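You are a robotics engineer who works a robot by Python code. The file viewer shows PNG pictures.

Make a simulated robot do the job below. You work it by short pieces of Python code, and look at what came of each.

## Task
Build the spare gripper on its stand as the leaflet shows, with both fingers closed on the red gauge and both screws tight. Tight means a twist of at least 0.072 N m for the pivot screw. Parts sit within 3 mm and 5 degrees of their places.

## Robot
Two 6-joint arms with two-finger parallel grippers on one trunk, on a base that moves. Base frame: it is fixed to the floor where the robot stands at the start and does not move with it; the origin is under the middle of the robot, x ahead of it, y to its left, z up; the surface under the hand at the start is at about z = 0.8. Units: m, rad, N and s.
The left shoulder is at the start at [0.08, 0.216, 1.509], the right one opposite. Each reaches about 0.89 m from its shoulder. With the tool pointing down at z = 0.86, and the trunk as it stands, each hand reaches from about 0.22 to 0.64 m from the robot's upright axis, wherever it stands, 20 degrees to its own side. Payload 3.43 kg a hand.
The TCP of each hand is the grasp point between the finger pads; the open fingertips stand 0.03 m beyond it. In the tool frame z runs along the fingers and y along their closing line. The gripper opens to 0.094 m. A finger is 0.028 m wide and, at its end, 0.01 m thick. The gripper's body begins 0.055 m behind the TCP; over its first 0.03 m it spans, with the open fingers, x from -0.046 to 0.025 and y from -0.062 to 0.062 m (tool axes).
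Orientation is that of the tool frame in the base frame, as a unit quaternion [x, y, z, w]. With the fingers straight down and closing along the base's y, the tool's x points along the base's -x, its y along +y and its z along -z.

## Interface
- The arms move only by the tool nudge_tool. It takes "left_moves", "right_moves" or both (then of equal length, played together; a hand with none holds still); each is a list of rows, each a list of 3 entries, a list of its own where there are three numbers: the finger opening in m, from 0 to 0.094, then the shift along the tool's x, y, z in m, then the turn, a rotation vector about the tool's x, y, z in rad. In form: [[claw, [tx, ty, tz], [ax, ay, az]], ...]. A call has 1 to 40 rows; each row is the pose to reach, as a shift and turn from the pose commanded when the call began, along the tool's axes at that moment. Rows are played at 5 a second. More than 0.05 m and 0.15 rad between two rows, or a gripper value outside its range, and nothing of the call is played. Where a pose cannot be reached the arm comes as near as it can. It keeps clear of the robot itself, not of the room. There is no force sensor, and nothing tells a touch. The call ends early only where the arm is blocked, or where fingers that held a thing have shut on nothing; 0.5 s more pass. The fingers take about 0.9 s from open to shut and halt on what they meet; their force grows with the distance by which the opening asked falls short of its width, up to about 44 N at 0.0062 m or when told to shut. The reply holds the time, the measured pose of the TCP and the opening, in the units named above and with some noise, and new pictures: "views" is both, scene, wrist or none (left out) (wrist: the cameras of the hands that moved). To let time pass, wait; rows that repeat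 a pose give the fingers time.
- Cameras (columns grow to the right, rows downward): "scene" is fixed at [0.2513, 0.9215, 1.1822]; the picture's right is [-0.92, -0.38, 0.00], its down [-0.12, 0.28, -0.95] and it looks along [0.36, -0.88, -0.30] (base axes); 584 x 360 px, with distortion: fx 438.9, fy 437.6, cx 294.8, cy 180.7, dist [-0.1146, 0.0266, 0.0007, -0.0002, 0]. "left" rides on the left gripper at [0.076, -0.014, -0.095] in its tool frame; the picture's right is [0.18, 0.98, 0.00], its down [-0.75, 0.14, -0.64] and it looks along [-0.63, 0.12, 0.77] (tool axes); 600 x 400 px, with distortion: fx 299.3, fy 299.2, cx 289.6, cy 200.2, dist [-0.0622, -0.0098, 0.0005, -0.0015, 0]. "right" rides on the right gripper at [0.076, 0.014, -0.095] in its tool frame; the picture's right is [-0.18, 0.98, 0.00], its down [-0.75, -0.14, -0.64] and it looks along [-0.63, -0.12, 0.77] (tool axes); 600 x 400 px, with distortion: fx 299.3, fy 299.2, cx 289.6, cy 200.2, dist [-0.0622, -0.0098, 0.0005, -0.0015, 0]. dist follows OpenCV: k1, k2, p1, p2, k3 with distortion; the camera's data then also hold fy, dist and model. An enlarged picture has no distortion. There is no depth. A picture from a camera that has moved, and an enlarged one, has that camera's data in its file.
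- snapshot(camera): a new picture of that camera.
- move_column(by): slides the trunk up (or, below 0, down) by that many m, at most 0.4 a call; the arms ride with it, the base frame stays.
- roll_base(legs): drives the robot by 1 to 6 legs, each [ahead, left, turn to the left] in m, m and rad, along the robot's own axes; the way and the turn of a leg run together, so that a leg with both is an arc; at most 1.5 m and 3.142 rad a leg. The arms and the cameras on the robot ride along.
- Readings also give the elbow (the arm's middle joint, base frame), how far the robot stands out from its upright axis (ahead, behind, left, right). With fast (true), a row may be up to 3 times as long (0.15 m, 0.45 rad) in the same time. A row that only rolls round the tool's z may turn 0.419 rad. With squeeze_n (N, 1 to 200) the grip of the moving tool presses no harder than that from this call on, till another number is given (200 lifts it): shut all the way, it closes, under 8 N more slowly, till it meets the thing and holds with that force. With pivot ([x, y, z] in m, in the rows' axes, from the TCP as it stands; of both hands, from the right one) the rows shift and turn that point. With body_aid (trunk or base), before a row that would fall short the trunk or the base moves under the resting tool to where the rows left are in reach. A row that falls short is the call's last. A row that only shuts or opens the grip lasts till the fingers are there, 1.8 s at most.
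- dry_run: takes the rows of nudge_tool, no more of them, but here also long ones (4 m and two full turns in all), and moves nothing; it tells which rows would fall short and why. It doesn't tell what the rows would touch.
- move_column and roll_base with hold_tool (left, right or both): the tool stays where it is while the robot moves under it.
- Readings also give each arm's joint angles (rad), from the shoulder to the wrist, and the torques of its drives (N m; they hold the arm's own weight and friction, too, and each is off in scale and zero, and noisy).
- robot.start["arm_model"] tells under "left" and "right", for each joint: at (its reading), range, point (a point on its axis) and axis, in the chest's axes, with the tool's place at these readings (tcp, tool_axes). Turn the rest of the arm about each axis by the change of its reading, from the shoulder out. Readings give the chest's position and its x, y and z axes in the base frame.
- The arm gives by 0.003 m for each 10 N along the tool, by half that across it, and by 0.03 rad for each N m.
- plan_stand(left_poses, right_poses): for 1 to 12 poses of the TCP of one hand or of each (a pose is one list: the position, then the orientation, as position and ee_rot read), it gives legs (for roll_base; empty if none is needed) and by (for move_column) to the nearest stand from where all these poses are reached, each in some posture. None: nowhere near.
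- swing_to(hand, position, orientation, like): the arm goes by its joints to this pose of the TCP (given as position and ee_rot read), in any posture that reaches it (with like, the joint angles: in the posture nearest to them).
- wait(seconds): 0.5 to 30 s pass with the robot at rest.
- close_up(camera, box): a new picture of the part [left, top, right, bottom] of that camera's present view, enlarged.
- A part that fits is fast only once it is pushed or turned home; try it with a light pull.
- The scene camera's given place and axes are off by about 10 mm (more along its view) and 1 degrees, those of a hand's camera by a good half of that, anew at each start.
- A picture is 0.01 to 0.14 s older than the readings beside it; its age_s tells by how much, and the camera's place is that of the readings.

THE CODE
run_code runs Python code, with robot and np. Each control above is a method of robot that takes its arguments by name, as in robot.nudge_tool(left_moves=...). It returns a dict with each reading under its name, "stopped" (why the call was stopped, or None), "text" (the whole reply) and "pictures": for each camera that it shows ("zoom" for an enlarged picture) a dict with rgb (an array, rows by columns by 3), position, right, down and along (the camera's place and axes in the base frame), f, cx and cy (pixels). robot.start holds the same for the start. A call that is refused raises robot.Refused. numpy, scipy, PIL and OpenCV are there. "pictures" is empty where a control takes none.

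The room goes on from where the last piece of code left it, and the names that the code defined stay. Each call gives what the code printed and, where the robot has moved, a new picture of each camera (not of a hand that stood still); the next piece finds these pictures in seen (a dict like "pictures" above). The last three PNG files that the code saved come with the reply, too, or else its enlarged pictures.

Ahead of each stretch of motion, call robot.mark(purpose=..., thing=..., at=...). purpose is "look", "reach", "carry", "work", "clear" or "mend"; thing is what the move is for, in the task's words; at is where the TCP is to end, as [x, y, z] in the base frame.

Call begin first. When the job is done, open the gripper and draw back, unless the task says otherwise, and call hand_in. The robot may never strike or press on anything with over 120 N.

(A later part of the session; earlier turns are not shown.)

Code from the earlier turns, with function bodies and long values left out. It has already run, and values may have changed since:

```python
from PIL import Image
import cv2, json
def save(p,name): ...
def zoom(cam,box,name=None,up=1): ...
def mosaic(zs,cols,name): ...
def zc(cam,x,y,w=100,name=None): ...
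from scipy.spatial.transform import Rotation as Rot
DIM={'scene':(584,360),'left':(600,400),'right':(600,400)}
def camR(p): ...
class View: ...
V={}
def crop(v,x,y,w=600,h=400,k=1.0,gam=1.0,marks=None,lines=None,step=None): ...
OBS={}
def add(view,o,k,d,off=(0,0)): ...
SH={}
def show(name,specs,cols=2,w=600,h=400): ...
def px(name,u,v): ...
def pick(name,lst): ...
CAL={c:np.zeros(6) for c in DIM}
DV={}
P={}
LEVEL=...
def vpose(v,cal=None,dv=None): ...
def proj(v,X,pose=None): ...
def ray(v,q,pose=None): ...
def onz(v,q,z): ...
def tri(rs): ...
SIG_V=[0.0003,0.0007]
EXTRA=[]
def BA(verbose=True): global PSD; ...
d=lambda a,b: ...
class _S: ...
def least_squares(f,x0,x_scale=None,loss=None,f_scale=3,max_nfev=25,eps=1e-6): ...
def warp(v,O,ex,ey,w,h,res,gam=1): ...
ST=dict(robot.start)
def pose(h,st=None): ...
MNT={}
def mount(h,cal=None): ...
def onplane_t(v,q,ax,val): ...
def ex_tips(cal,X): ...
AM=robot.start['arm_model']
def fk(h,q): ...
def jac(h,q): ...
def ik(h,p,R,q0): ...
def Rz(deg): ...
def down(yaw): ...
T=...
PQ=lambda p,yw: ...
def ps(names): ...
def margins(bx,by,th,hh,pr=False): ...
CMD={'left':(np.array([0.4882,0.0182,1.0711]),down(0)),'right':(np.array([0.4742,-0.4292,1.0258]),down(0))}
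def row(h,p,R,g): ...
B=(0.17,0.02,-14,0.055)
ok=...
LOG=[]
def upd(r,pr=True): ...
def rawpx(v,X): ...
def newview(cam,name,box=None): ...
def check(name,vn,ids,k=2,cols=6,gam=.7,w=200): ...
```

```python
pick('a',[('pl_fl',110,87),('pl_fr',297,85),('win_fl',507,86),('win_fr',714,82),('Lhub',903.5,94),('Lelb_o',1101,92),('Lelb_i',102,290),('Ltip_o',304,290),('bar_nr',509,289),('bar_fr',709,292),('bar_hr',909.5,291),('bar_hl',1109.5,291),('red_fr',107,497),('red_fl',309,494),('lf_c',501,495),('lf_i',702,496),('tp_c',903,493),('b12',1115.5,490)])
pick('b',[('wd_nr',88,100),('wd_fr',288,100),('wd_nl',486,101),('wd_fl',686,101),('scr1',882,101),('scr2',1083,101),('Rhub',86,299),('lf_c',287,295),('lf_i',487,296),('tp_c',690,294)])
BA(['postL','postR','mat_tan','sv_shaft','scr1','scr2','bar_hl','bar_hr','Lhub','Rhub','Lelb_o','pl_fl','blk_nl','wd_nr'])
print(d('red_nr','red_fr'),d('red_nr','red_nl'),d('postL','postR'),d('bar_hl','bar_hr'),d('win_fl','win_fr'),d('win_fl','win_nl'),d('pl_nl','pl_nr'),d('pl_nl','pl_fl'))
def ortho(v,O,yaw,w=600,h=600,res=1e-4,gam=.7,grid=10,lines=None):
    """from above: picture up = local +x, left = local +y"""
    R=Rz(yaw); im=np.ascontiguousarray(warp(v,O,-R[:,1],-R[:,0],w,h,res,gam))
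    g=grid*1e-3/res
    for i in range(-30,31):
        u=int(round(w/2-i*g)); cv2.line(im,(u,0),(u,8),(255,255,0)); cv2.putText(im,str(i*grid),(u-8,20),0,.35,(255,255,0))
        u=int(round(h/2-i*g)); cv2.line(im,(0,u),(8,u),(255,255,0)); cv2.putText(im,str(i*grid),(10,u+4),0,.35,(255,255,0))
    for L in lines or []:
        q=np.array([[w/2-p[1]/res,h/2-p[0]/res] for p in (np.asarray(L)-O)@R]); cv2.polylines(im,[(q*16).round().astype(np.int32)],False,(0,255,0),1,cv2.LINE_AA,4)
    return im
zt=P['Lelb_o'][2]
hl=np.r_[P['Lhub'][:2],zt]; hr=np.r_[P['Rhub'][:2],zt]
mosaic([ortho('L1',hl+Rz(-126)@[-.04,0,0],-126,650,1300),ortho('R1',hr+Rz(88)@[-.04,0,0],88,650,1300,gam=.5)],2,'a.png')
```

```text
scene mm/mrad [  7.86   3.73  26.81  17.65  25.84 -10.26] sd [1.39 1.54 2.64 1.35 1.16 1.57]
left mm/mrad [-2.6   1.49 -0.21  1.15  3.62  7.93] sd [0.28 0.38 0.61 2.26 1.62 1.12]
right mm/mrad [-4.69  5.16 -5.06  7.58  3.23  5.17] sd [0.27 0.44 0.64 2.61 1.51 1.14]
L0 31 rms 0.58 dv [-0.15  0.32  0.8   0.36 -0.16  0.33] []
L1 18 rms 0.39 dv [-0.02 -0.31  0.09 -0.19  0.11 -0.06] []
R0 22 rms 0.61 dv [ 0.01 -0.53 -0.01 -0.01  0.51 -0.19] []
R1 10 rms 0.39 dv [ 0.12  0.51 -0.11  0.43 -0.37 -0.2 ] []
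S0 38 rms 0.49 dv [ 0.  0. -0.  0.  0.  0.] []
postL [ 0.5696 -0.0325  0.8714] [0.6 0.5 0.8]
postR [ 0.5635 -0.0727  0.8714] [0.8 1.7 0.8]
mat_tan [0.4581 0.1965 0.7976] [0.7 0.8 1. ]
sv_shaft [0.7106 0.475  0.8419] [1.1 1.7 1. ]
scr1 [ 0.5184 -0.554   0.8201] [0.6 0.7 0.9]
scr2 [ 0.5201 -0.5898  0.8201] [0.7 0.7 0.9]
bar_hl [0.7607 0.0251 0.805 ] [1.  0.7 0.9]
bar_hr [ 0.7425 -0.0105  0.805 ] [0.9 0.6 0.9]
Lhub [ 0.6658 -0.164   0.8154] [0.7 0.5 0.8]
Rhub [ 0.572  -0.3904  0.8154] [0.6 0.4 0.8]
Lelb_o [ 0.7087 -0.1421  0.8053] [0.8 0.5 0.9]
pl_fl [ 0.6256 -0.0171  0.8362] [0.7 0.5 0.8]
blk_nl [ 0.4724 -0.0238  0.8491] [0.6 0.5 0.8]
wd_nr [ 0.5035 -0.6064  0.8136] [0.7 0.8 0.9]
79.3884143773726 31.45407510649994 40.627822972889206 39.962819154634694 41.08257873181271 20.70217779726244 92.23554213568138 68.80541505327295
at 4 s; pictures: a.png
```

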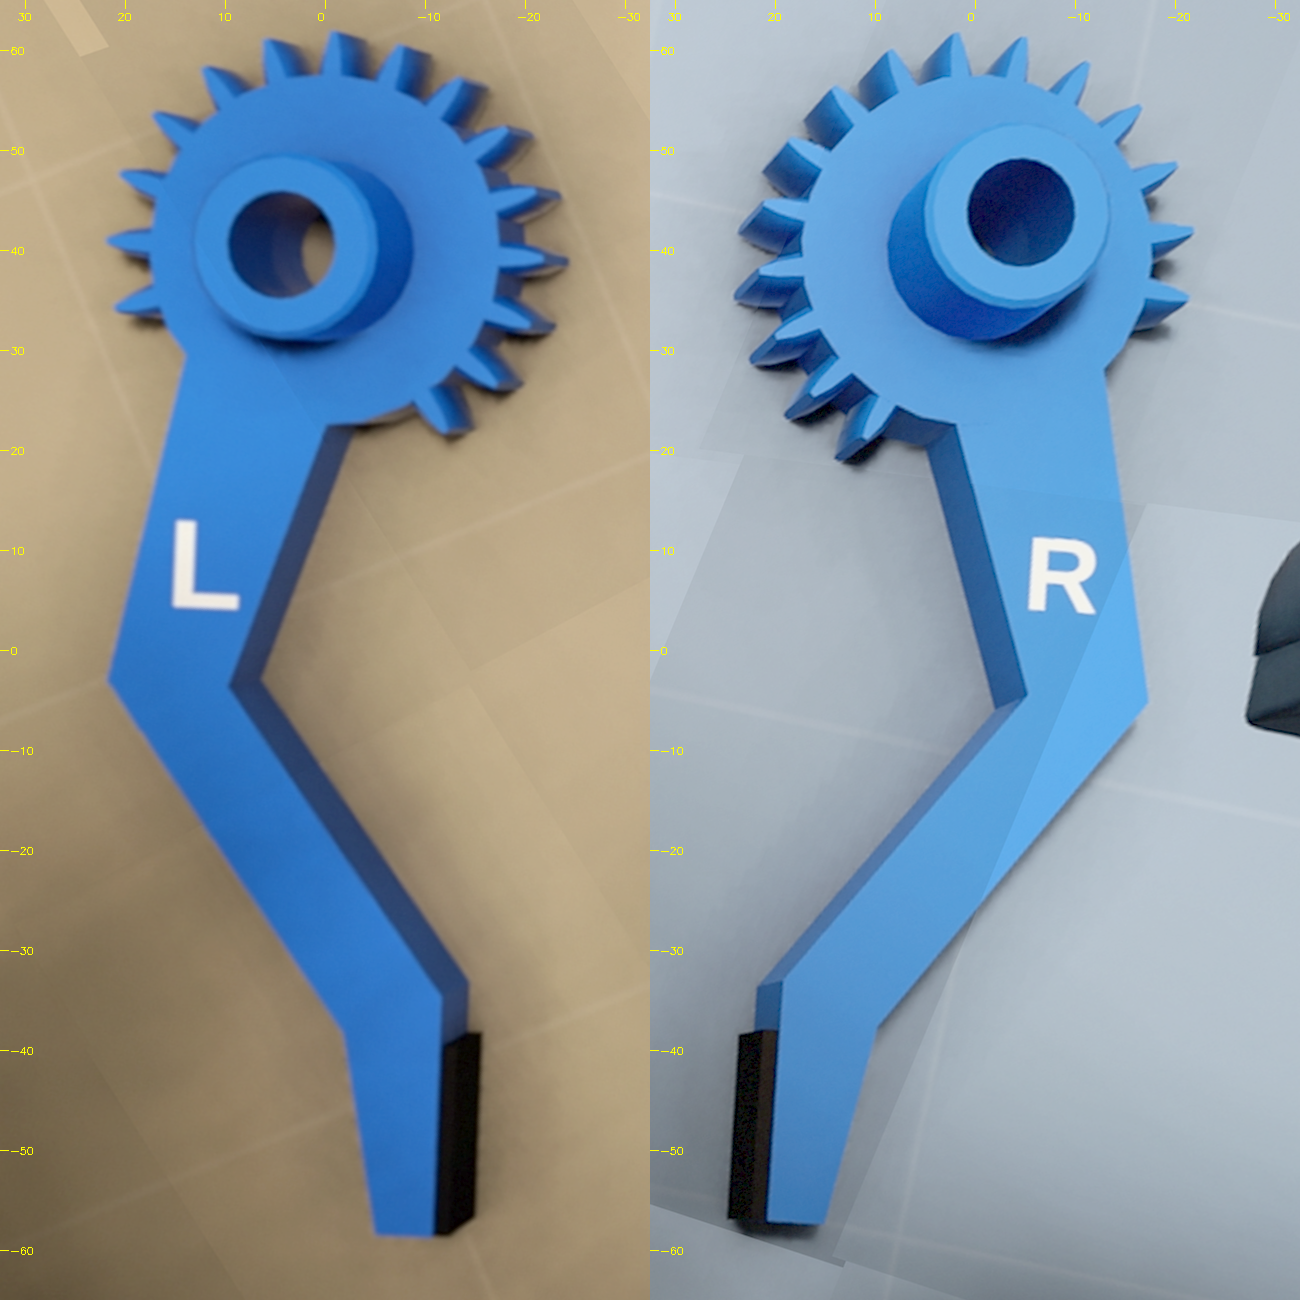

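```python
from scipy.ndimage import map_coordinates, gaussian_filter1d
from scipy.spatial.transform import Slerp
def tcp_from_view(vn,corr=True):
    v=V[vn]; c,Rm=MNT[v.cam]; d_=DV.get(vn,np.zeros(6))*corr
    R=Rot.from_rotvec(d_[3:]).as_matrix()@v.R@Rm.T; return v.C+d_[:3]-R@c,R
def ypr(R): return Rot.from_matrix(R@np.diag([-1.,1,-1])).as_euler('ZYX',degrees=True)
for h,vn in (('left','L1'),('right','R1')):
    p,R=tcp_from_view(vn); pf,Rf,_,_=fk(h,ST[h+'_joint angles']); A=np.array(ST['chest axes']).T
    print(h,p,ypr(R),A@pf+ST['chest position'],ypr(A@Rf))
CMD={'left':(np.array([0.6477,-0.0790,1.0163]),down(-13.9)),'right':(np.array([0.5264,-0.5104,0.9712]),down(-13.9))}
show('a',[('S0',845,1970,3,dict(gam=.5)),('L0',3490,1640,3,dict(gam=.5))],2,800,750)
Image.fromarray(ortho('S0',np.array([.72,.47,.7976]),0,800,800,2.5e-4,grid=20)).save('b.png')
```

```text
left [ 0.649  -0.0786  1.016 ] [-13.8066   0.0061  -0.0672] [ 0.6477 -0.0797  1.0155] [-13.8806  -0.0221   0.0006]
right [ 0.5276 -0.5106  0.9702] [-13.8654  -0.0626   0.0154] [ 0.5268 -0.5112  0.971 ] [-13.9406  -0.1216  -0.0515]
at 4 s; pictures: a.png, b.png
```

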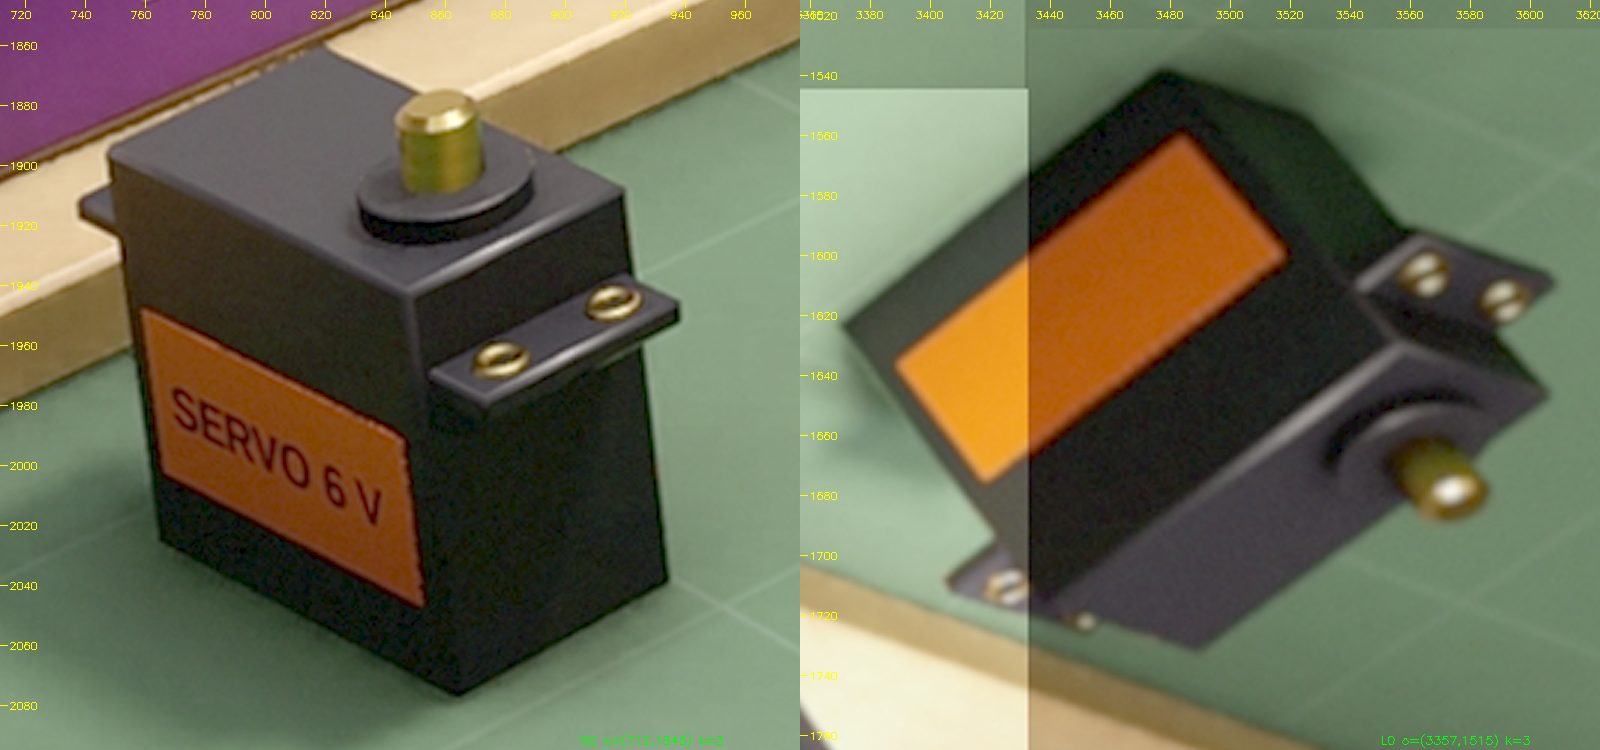

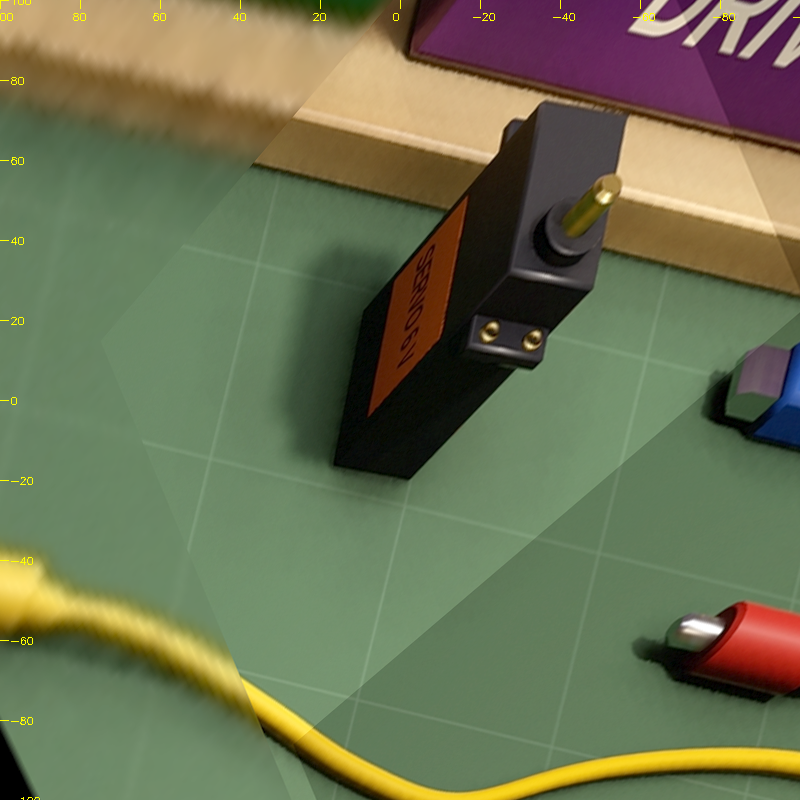

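```python
CMD={'left':(np.array([0.6482,-0.0790,1.0161]),down(-13.88)),'right':(np.array([0.5268,-0.5106,0.9708]),down(-13.88))}
GR={'left':0.094,'right':0.094}
def plan(h,wps,vmax=0.04,wmax=0.135,blend=0.02,n=None):
    """wps: list of (pos,R,grip); one smooth stroke with rounded corners"""
    W=[(CMD[h][0],CMD[h][1],GR[h])]
    for w in wps:
        p,R,g=(list(w)+[None,None])[:3]
        W.append((W[-1][0] if p is None else np.array(p,float),W[-1][1] if R is None else R,W[-1][2] if g is None else g))
    L=[max(np.linalg.norm(b[0]-a[0])/vmax,Rot.from_matrix(a[1].T@b[1]).magnitude()/wmax,1e-3) for a,b in zip(W[:-1],W[1:])]
    S=np.r_[0,np.cumsum(L)]; N=400; s=np.linspace(0,S[-1],N)
    pos=np.array([np.interp(s,S,[w[0][i] for w in W]) for i in range(3)]).T
    if len(W)>2 and blend:
        k=max(1,min(int(blend/vmax/S[-1]*N),int(min(L[0],L[-1])/S[-1]*N*0.9)))
        ext=np.vstack([2*pos[0]-pos[k:0:-1],pos,2*pos[-1]-pos[-2:-k-2:-1]])
        pos=np.array([np.convolve(ext[:,i],np.ones(2*k+1)/(2*k+1),'valid') for i in range(3)]).T
    sl=Slerp(S,Rot.from_matrix([w[1] for w in W]))
    n=n or (int(np.ceil(S[-1]))+2 if S[-1]>2 else int(np.ceil(S[-1]))+ (S[-1]>0.5))
    v=np.minimum(np.minimum(np.arange(1,n+1),np.arange(n,0,-1))/3,1); t=np.cumsum(v)/v.sum()*S[-1]; t[-1]=S[-1]
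    return [(np.array([np.interp(a,s,pos[:,i]) for i in range(3)]),sl(min(a,S[-1])).as_matrix(),float(np.interp(a,S,[w[2] for w in W]))) for a in t]
ERR={'left':[],'right':[]}
def play(left=None,right=None,dry=False,**kw):
    A={h:x for h,x in (('left',left),('right',right)) if x}
    n=max(len(x) for x in A.values())
    args={h+'_moves':[row(h,*x[min(i,len(x)-1)]) for i in range(n)] for h,x in A.items()}
    t=robot.dry_run(**args)['text']
    if dry or not t.startswith('every'): print('DRY',n,t); return None
    r=robot.nudge_tool(**args,**kw); upd(r,False)
    print('t',r['time'],'rows',n,'stopped',r['stopped'])
    known=set(robot.start)|{'pictures'}
    for k in r:
        if k not in known: print('  *',k,r[k])
    for h,x in A.items():
        CMD[h]=(x[-1][0],x[-1][1]); GR[h]=x[-1][2]; p,R=pose(h); ERR[h].append(p-CMD[h][0])
        print(' ',h,'cmd',CMD[h][0],'err mm',((p-CMD[h][0])*1e3).round(1),'ypr',ypr(R).round(2),'open',r[h+'_opening'],'\n    q',r[h+'_joint angles'],'tq',r[h+'_joint torques'])
    LOG[-1]['cmd']=dict(CMD)
    return r
def go(h,*wps,dry=False,sq=None,**kw):
    return play(**{h:plan(h,wps,**kw)},dry=dry,**({'squeeze_n':sq} if sq else {}))
robot.mark(purpose='reach',thing='servo',at=[0.7212,0.4735,0.858])
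go('left',((0.69,0.40,0.95),down(-88),0.064),((0.7212,0.4735,0.895),down(-101.2),0.06),blend=0.07,vmax=0.046)
```

```text
t 7.2 rows 15 stopped None
  * left joints allow a turn about the tool's z of [0.698, -5.236]
  left cmd [0.7212 0.4735 0.895 ] err mm [ 0.2 -2.2 -2.3] ypr [-101.45   -0.23    0.1 ] open 0.0589 
    q [0.798, 0.412, 0.0, 1.155, 0.005, -1.567, -2.327] tq [0.94, 16.19, 0.95, 7.58, -0.15, 0.14, -0.09]
at 7 s; pictures: scene, left
```

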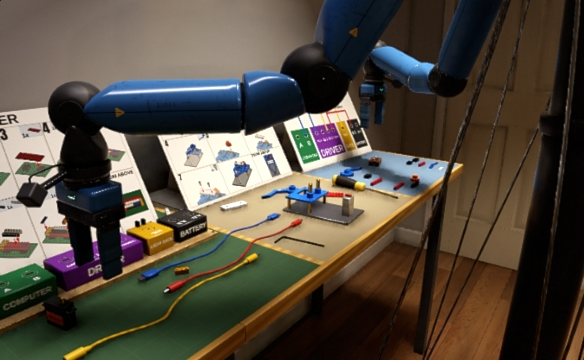

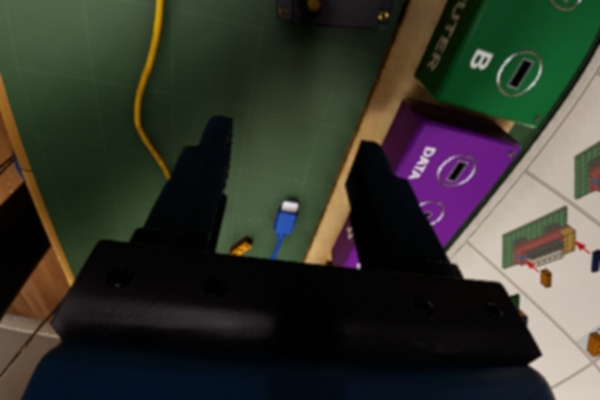

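```python
newview('scene','S1',(20,190,200,340)); newview('left','L2',(190,0,560,260))
show('a',[('S1',720,1900,1.2,dict(gam=.5)),('S0',720,1900,1.2,dict(gam=.6))],1,1400,750)
show('b',[('L2',2550,900,.55,dict(gam=.6))],1,1400,950)
```

```text
at 7 s; pictures: a.png, b.png
```

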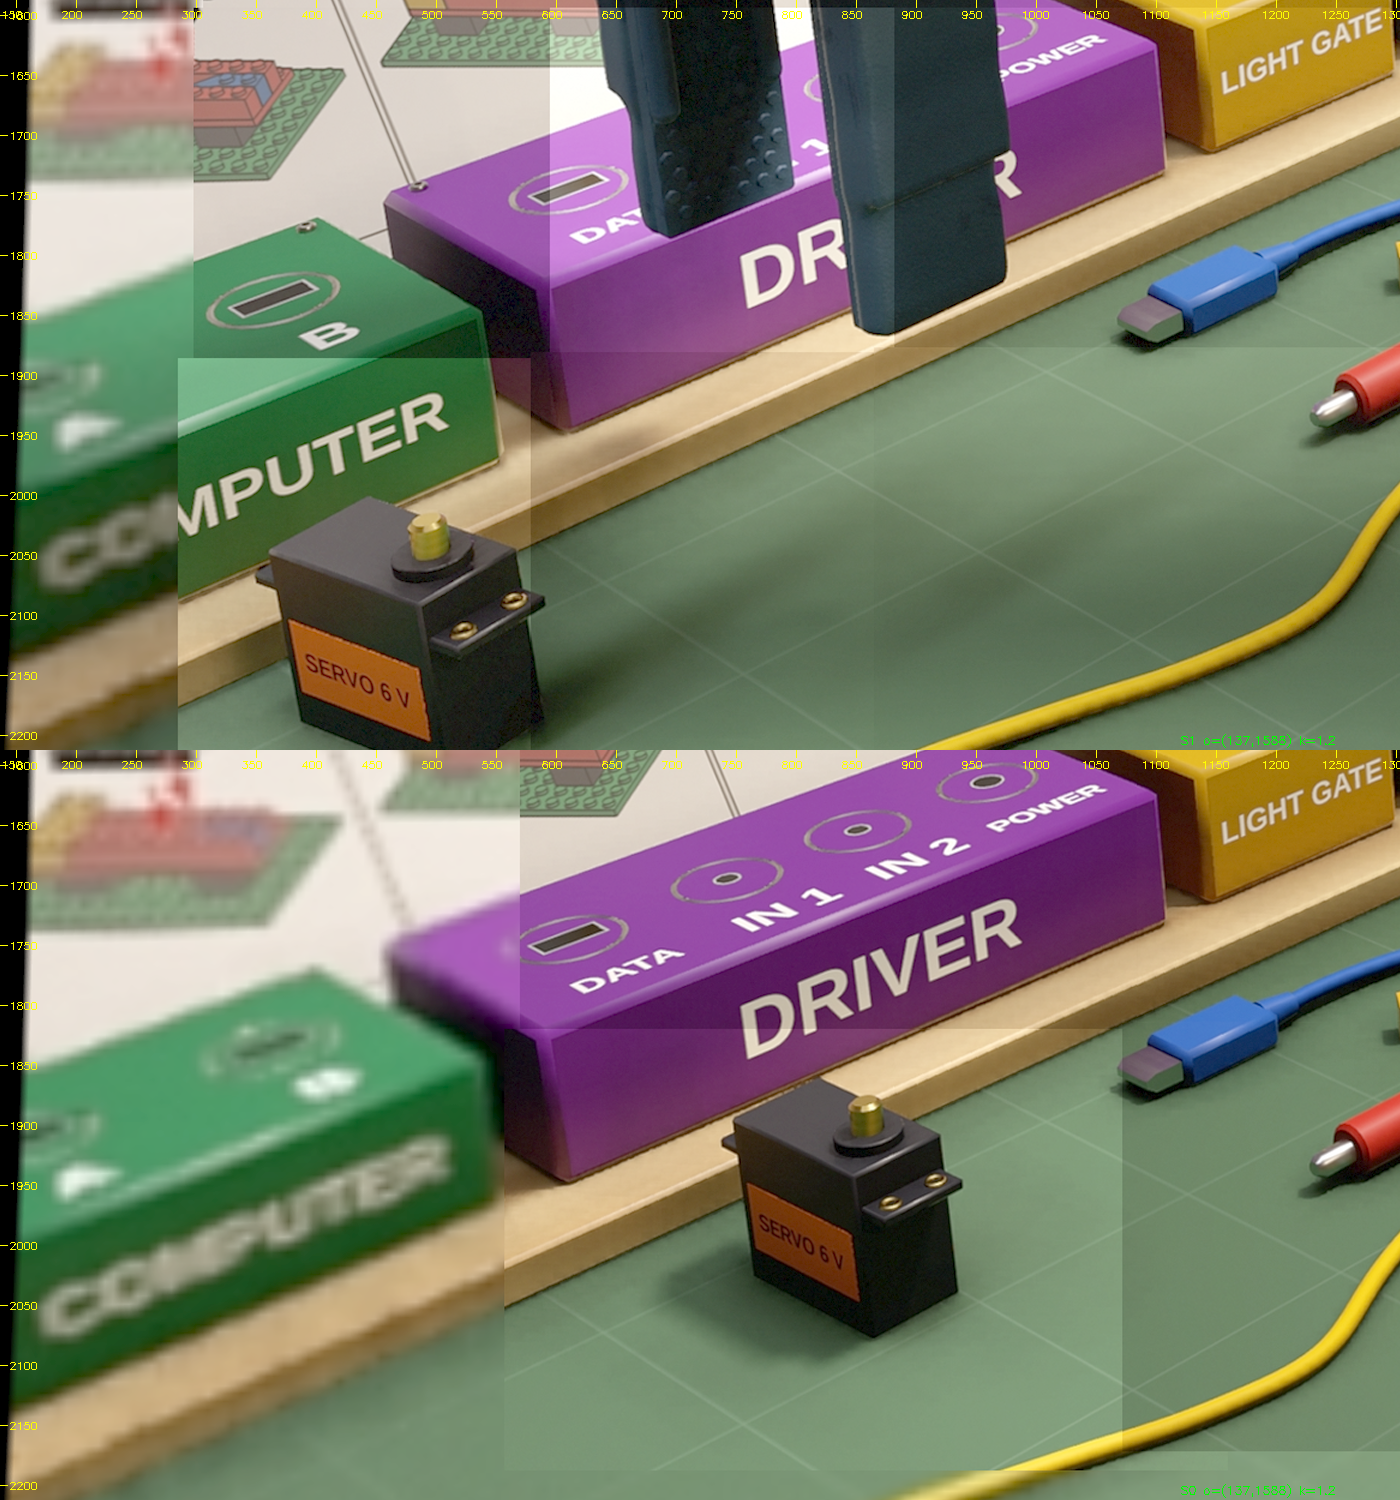

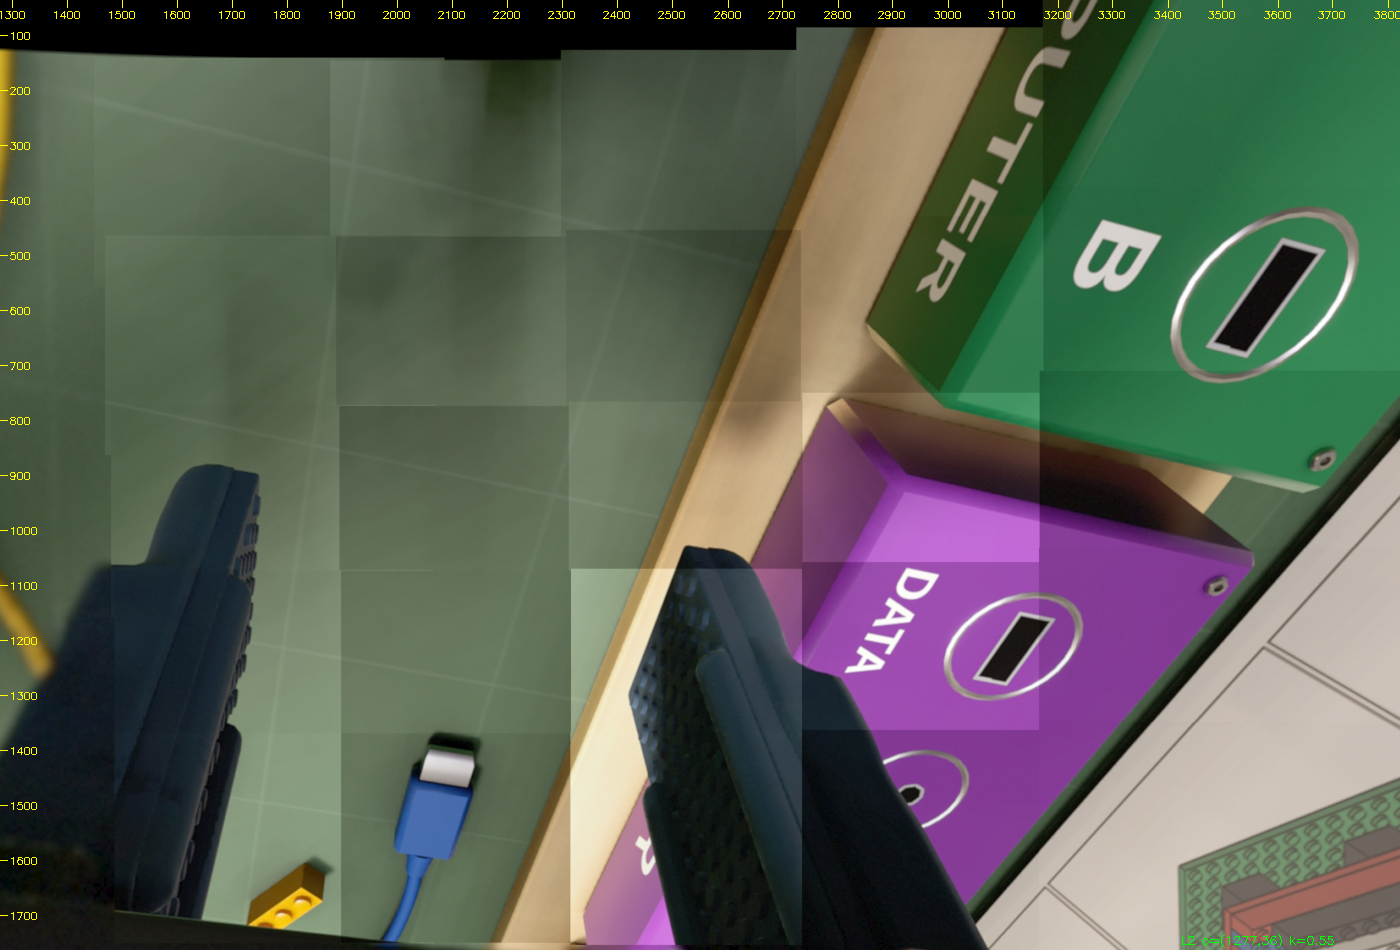

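```python
pick('a',[('usbB',273,300),('usbD',568,190),('usbD',568,940),('in1',726,879)])
pick('b',[('usbB',1264,299),('usbD',1014,649),('in1',910,793)])
LEVEL.append(['usbB','usbD','in1','b12'])
newview('scene','S2',(20,280,110,340))
show('a',[('S2',470,2110,3,dict(gam=.5)),('S1',470,2110,3,dict(gam=.5))],2,800,800)
show('b',[('S1',800,1760,3,dict(gam=.5))],1,1200,800)
a=np.asarray(robot.start['pictures']['scene']['rgb']).astype(np.uint8); b=np.asarray(V['S2'].raw['rgb']).astype(np.uint8)
Image.fromarray(np.vstack([a[140:],b[140:]])).resize((1460,1100),Image.BICUBIC).save('c.png')
print(tcp_from_view('L2')[0],ypr(tcp_from_view('L2')[1]))
```

```text
[0.7214 0.4713 0.8902] [-101.3891   -0.1208    0.1888]
at 7 s; pictures: a.png, b.png, c.png
```

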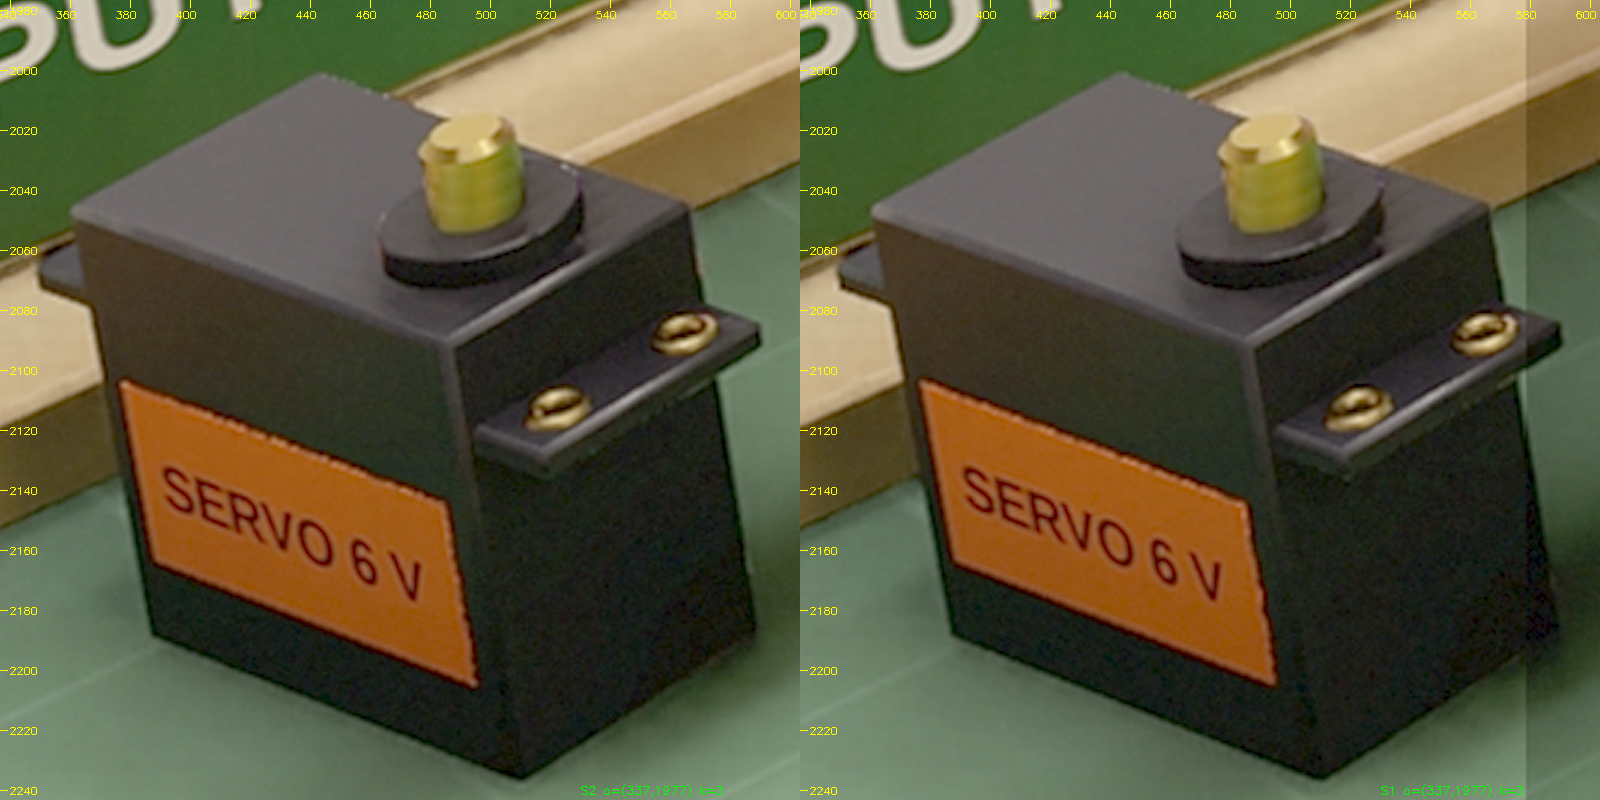

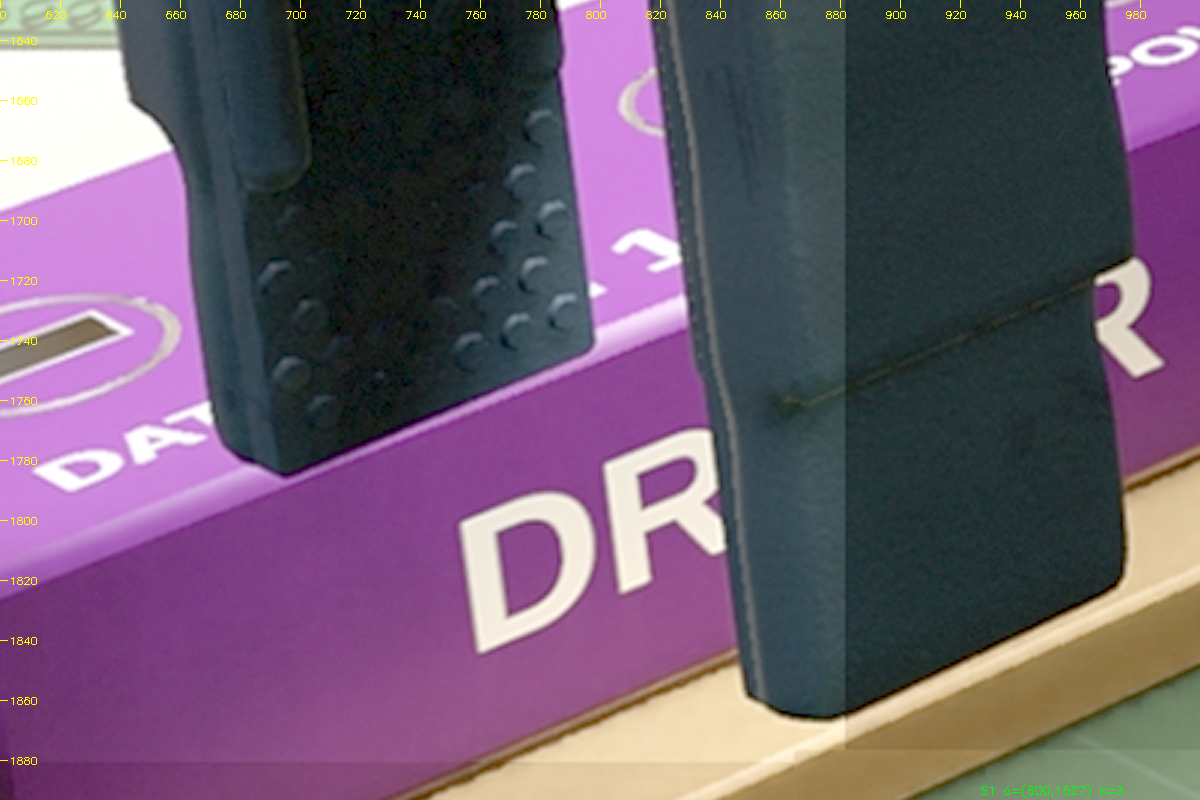

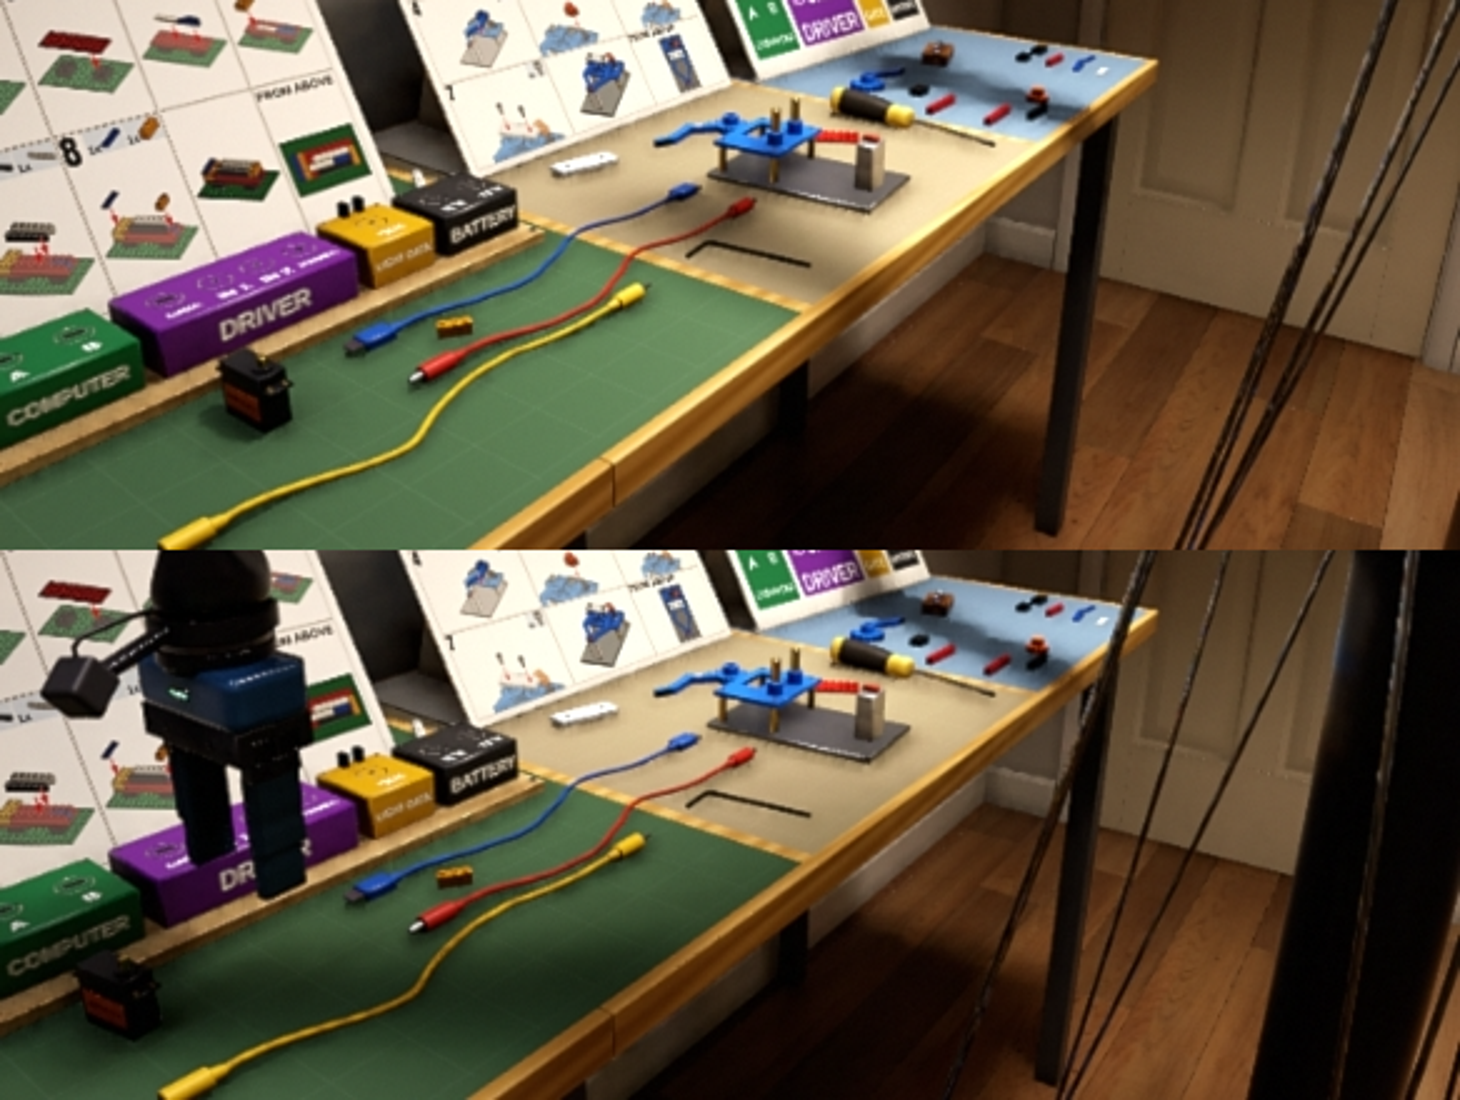

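```python
print(seen['left']['position'],V['L2'].C)
SV2=dict(t_fl=px('a',72,209),t_fr=px('a',324,70),t_nr=px('a',690,204),t_nl=px('a',450,345),b_fl=px('a',152,635),b_nl=px('a',521,782),b_nr=px('a',759,633),shaft=px('a',466,130))
_vpose6=vpose
def vpose(v,cal=None,dv=None):
    v=V[v] if isinstance(v,str) else v
    c=CAL[v.cam] if cal is None else cal
    C,R=_vpose6(v,c[:6],dv); return C,R,1+(c[6] if len(c)>6 else 0)
def mount(h,cal=None):
    c=CAL[h] if cal is None else cal; C,R=MNT[h]
    return C+R@c[:3],R@Rot.from_rotvec(c[3:6]).as_matrix(),1+c[6]
def proj(v,X,pose=None):
    v=V[v] if isinstance(v,str) else v
    C,R,s=pose or vpose(v); q=(np.asarray(X,float)-C)@R
    return np.stack([v.cx+s*v.f*q[...,0]/q[...,2],v.cy+s*v.f*q[...,1]/q[...,2]],-1)
def ray(v,q,pose=None):
    v=V[v] if isinstance(v,str) else v
    C,R,s=pose or vpose(v); d_=R@np.array([(q[0]-v.cx)/v.f/s,(q[1]-v.cy)/v.f/s,1]); return C,d_/np.linalg.norm(d_)
for c in CAL: CAL[c]=np.r_[CAL[c][:6],0]
SIGF=0.01
def BA(verbose=True):
    cnt={}
    for (v,p) in OBS: cnt.setdefault(p,[]).append(v)
    lev={p for g in LEVEL for p in g}
    ids=[p for p in cnt if len({v if v[0]!='S' else 'S' for v in cnt[p]})>1 or p in lev]
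    for p in ids:
        if p not in P: P[p]=tri([ray(v,OBS[(v,p)]) for v in cnt[p]]) if len(cnt[p])>1 else onz(cnt[p][0],OBS[(cnt[p][0],p)],0.84)
    vs=sorted({v for p in ids for v in cnt[p]}); cams=list(DIM); ix={p:i for i,p in enumerate(ids)}
    per={v:([ix[p] for p in ids if (v,p) in OBS],np.array([OBS[(v,p)] for p in ids if (v,p) in OBS])) for v in vs}
    x0=np.concatenate([CAL[c] for c in cams]+[DV.get(v,np.zeros(6)) for v in vs]+[P[p] for p in ids])
    n1=21;n2=21+6*len(vs)
    def f(x,det=False):
        cal={c:x[7*i:7*i+7] for i,c in enumerate(cams)}; X=x[n2:].reshape(-1,3); r=[];D={}
        for j,v in enumerate(vs):
            d_=x[n1+6*j:n1+6*j+6]; I,q=per[v]
            e=proj(v,X[I],vpose(v,cal[V[v].cam],d_))-q; D[v]=e; r.append(e.ravel()/0.8)
            s=(1e-6,1e-6) if V[v].cam=='scene' else getattr(V[v],'sig',SIG_V)
            r.append(d_[:3]/s[0]); r.append(d_[3:]/s[1])
        for c in cams:
            s=(np.array([0.008,0.008,0.015]),0.015) if c=='scene' else (0.004,0.007)
            r.append(cal[c][:3]/s[0]); r.append(cal[c][3:6]/s[1]); r.append(cal[c][6:]/SIGF)
        for g in LEVEL:
            z=np.array([X[ix[p],2] for p in g if p in ix])
            if len(z)>1: r.append((z-z.mean())/0.0001)
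        for fn in EXTRA: r.append(np.atleast_1d(fn(cal,lambda p:X[ix[p]])))
        return D if det else np.concatenate(r)
    s=least_squares(f,x0,loss='soft_l1',f_scale=3); x=s.x
    cov=np.linalg.pinv(s.jac.T@s.jac); sd=np.sqrt(np.diag(cov))
    for i,c in enumerate(cams): CAL[c]=x[7*i:7*i+7]; print(c,'mm/mrad',(CAL[c]*1e3).round(2),'sd',(sd[7*i:7*i+7]*1e3).round(2))
    for j,v in enumerate(vs): DV[v]=x[n1+6*j:n1+6*j+6]
    for p in ids: P[p]=x[n2+3*ix[p]:n2+3*ix[p]+3]
    D=f(x,True)
    for v in vs:
        e=np.linalg.norm(D[v],axis=1); print(v,len(e),'rms %.2f'%np.sqrt((e**2).mean()),'dv',(DV[v]*1e3).round(2),[(ids[i],round(k,1)) for i,k in zip(per[v][0],e) if k>2.5])
    global PSD; PSD={p:sd[n2+3*ix[p]:n2+3*ix[p]+3] for p in ids}
    if verbose:
        for p in (ids if verbose is True else verbose): print(p,P[p],(PSD[p]*1e3).round(1))
SIG_V[:]=[0.0008,0.0012]
BA(['postL','mat_tan','usbB','sv_shaft'])
print(d('red_nr','red_fr'),d('red_nr','red_nl'),d('bar_hl','bar_hr'),d('win_fl','win_fr'),d('win_fl','win_nl'))
p,R=tcp_from_view('L2'); print(p)
print([proj('S1',p+R@[x,0.0295,0.03]) for x in (0.0137,-0.0137)],px('b',286,479),px('b',596,349))
ZM=P['mat_tan'][2]
b={k:onz(*SV2[k],ZM) for k in SV2 if k[0]=='b'}; print(b); c=(b['b_fl']+b['b_nr'])/2; e=b['b_fl']-b['b_nl']; print(c,np.degrees(np.arctan2(e[1],e[0])),np.linalg.norm(e),np.linalg.norm(b['b_nl']-b['b_nr']))
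```

```text
[0.7221 0.549  0.9851] [0.7222 0.5489 0.985 ]
scene mm/mrad [  8.17   3.45  32.37  17.48  25.62 -10.02  -4.77] sd [1.41 1.57 3.19 1.47 1.39 1.4  3.82]
left mm/mrad [-2.51  1.4  -0.53  0.51  3.05  7.82  2.07] sd [0.28 0.37 0.76 2.17 1.63 1.12 2.4 ]
right mm/mrad [-4.5   5.14 -4.78  7.45  2.06  5.21 -1.88] sd [0.34 0.44 0.91 2.64 1.9  1.08 3.75]
L0 31 rms 0.56 dv [-0.22  0.27  0.76  0.23  0.    0.17] []
L1 18 rms 0.37 dv [-0.05 -0.37  0.09 -0.18  0.29 -0.03] []
L2 3 rms 0.35 dv [-0.08  0.03  0.55 -0.35 -0.03  0.06] []
R0 22 rms 0.61 dv [ 0.13 -0.53 -0.07  0.14  0.59 -0.24] []
R1 10 rms 0.39 dv [ 0.1   0.46 -0.01  0.26 -0.46 -0.26] []
S0 40 rms 0.54 dv [ 0.  0. -0.  0.  0.  0.] []
S1 2 rms 0.44 dv [ 0. -0.  0. -0. -0. -0.] []
postL [ 0.5698 -0.0326  0.8714] [0.5 0.5 0.7]
mat_tan [0.4584 0.1961 0.7977] [0.6 0.6 0.8]
usbB [0.8336 0.5053 0.8435] [0.8 0.8 0.7]
sv_shaft [0.7106 0.4736 0.842 ] [0.8 0.9 0.9]
79.40400689556505 31.439033959765826 39.91747336814546 41.064302954156126 20.67415977925853
[0.7214 0.4713 0.8908]
[array([ 695.0862, 1787.3141]), array([ 800.2651, 1743.0736])] ('S1', array([ 695.3333, 1786.3333])) ('S1', array([ 798.6667, 1743.    ]))
{'b_fl': array([0.7687, 0.5576, 0.7977]), 'b_nl': array([0.7293, 0.5595, 0.7977]), 'b_nr': array([0.7281, 0.5405, 0.7977])}
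[0.7484 0.5491 0.7977] -2.664926874332464 0.03940468030952693 0.018998239957336925
at 7 s; pictures: none, as the robot has not moved
```

```python
SIGF=0.002
CH=[np.array([0.1689,0.0198,1.4525]),Rz(-13.89)]
def ikw(h,p,R,dz=0,q0=None):
    q,e,m=ik(h,CH[1].T@(np.array(p)-CH[0]-[0,0,dz]),CH[1].T@R,q0 if q0 is not None else AM[h]['at']); return q.round(2),round(e,4),round(m,2)
print(ST['chest position'],ST['trunk travel left (down, up)'],ST['chest axes'])
for dz in (0,-.03,-.05,-.07):
    print(dz,ikw('left',(0.7484,0.5491,0.858),down(-92.7),dz),ikw('left',(0.6,-.065,0.94),down(-9),dz),ikw('right',(0.565,-.07,0.925),down(-9),dz))
    print(robot.dry_run(left_moves=[row('left',(0.7484,0.5491,0.861-dz),down(-92.7),0.06)])['text'])
pf,Rf,_,_=fk('left',ST['left_joint angles']); A=np.array(ST['chest axes']).T; print(A@pf+ST['chest position'],ypr(A@Rf))
```

```text
[0.1692, 0.0196, 1.452] [-0.785, 0.055] [[0.9708, -0.2399, -0.0001], [0.2399, 0.9708, 0.0001], [0.0, -0.0002, 1.0]]
0 (array([ 0.89,  0.86,  0.  ,  0.22, -0.  , -1.08, -2.26]), np.float64(0.0012), np.float64(0.18)) (array([-0.5 ,  0.15,  0.  ,  1.67,  0.  , -1.83,  0.58]), np.float64(0.0), np.float64(0.18)) (array([-0.6 ,  0.11,  0.  ,  1.68,  0.  , -1.79,  0.51]), np.float64(0.0), np.float64(0.22))
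every row is in reach
-0.03 (array([ 0.89,  0.7 ,  0.  ,  0.64, -0.  , -1.35, -2.26]), np.float64(0.0), np.float64(0.61)) (array([-0.5 ,  0.17,  0.  ,  1.75,  0.  , -1.92,  0.58]), np.float64(0.0), np.float64(0.09)) (array([-0.6 ,  0.12,  0.  ,  1.76,  0.  , -1.88,  0.51]), np.float64(0.0), np.float64(0.12))
every row is in reach
-0.05 (array([ 0.89,  0.67,  0.  ,  0.77, -0.  , -1.44, -2.26]), np.float64(0.0), np.float64(0.57)) (array([-0.5 ,  0.18,  0.  ,  1.8 ,  0.  , -1.98,  0.58]), np.float64(0.0), np.float64(0.03)) (array([-0.6 ,  0.14,  0.  ,  1.81,  0.  , -1.94,  0.51]), np.float64(0.0), np.float64(0.06))
every row is in reach
-0.07 (array([ 0.89,  0.65,  0.  ,  0.87, -0.  , -1.52, -2.26]), np.float64(0.0), np.float64(0.49)) (array([-0.5 ,  0.2 ,  0.  ,  1.84,  0.  , -2.04,  0.58]), np.float64(0.0), np.float64(-0.03)) (array([-0.6 ,  0.15,  0.  ,  1.85,  0.  , -2.  ,  0.51]), np.float64(0.0), np.float64(0.0))
every row is in reach
[0.7208 0.4711 0.8918] [-101.4851   -0.2007    0.2059]
at 7 s; pictures: scene
```

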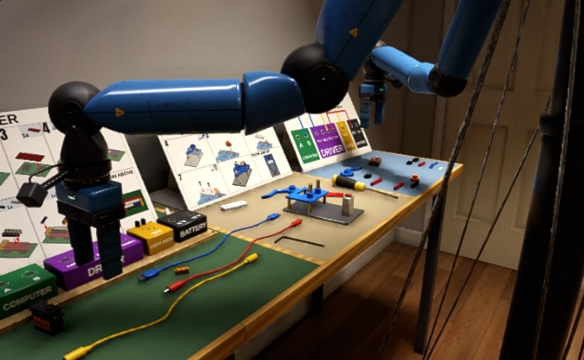

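```python
robot.mark(purpose='reach',thing='servo',at=[0.7484,0.5491,0.859])
go('left',((0.7484,0.551,0.913),down(-92.6),0.06))
upd(robot.move_column(by=-0.03))
for h in CMD: CMD[h]=(CMD[h][0]+[0,0,-0.03],CMD[h][1])
CH[0]=CH[0]+[0,0,-0.03]
newview('left','L3',(190,50,400,220)); newview('scene','S3',(5,240,110,345))
print(tcp_from_view('L3')[0],ypr(tcp_from_view('L3')[1]))
show('a',[('L3',2130,950,1,dict(gam=.6))],1,1300,1000)
show('b',[('S3',480,2020,2,dict(gam=.5))],1,900,1000)
```

```text
t 8.7 rows 5 stopped None
  * left joints allow a turn about the tool's z of [0.698, -5.236]
  left cmd [0.7484 0.551  0.913 ] err mm [-1.2 -0.3 -0.4] ypr [-92.51  -0.08   0.24] open 0.0589 
    q [0.892, 0.658, 0.0, 0.803, 0.003, -1.457, -2.265] tq [1.2, 20.43, 1.09, 7.05, -0.15, 0.11, -0.1]
time: 9.8
left_position: [0.7471, 0.5494, 0.8828]
left_ee_rot: [0.722, 0.691, 0.001, 0.002]
left_opening: 0.0589
left_joint angles: [0.892, 0.654, 0.0, 0.806, 0.002, -1.457, -2.265]
left_joint torques: [1.06, 20.28, 0.63, 6.31, -0.1, 0.17, -0.17]
left_elbow: [0.4956, 0.3635, 1.1607]
right_position: [0.5271, -0.5098, 0.9417]
right_ee_rot: [0.122, 0.993, 0.0, 0.0]
right_opening: 0.0943
right_joint angles: [0.496, 0.278, 0.0, 1.6, 0.0, -1.878, -0.496]
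right_joint torques: [0.13, 13.92, 0.0, 5.5, -0.1, 0.08, -0.1]
right_elbow: [0.2961, -0.298, 1.0833]
trunk travel left (down, up): [-0.755, 0.085]
robot x, y, heading: [0.166, 0.0198, -0.247]
stands out: [0.526, 0.387, 0.753, 0.491]
chest position: [0.1703, 0.0203, 1.4236]
chest axes: [[0.9708, -0.24, 0.0002], [0.24, 0.9708, 0.0], [-0.0002, 0.0, 1.0]]
[0.7484 0.5508 0.8822] [-92.606    0.1034   0.2284]
at 10 s; pictures: scene, right, left, a.png, b.png
```

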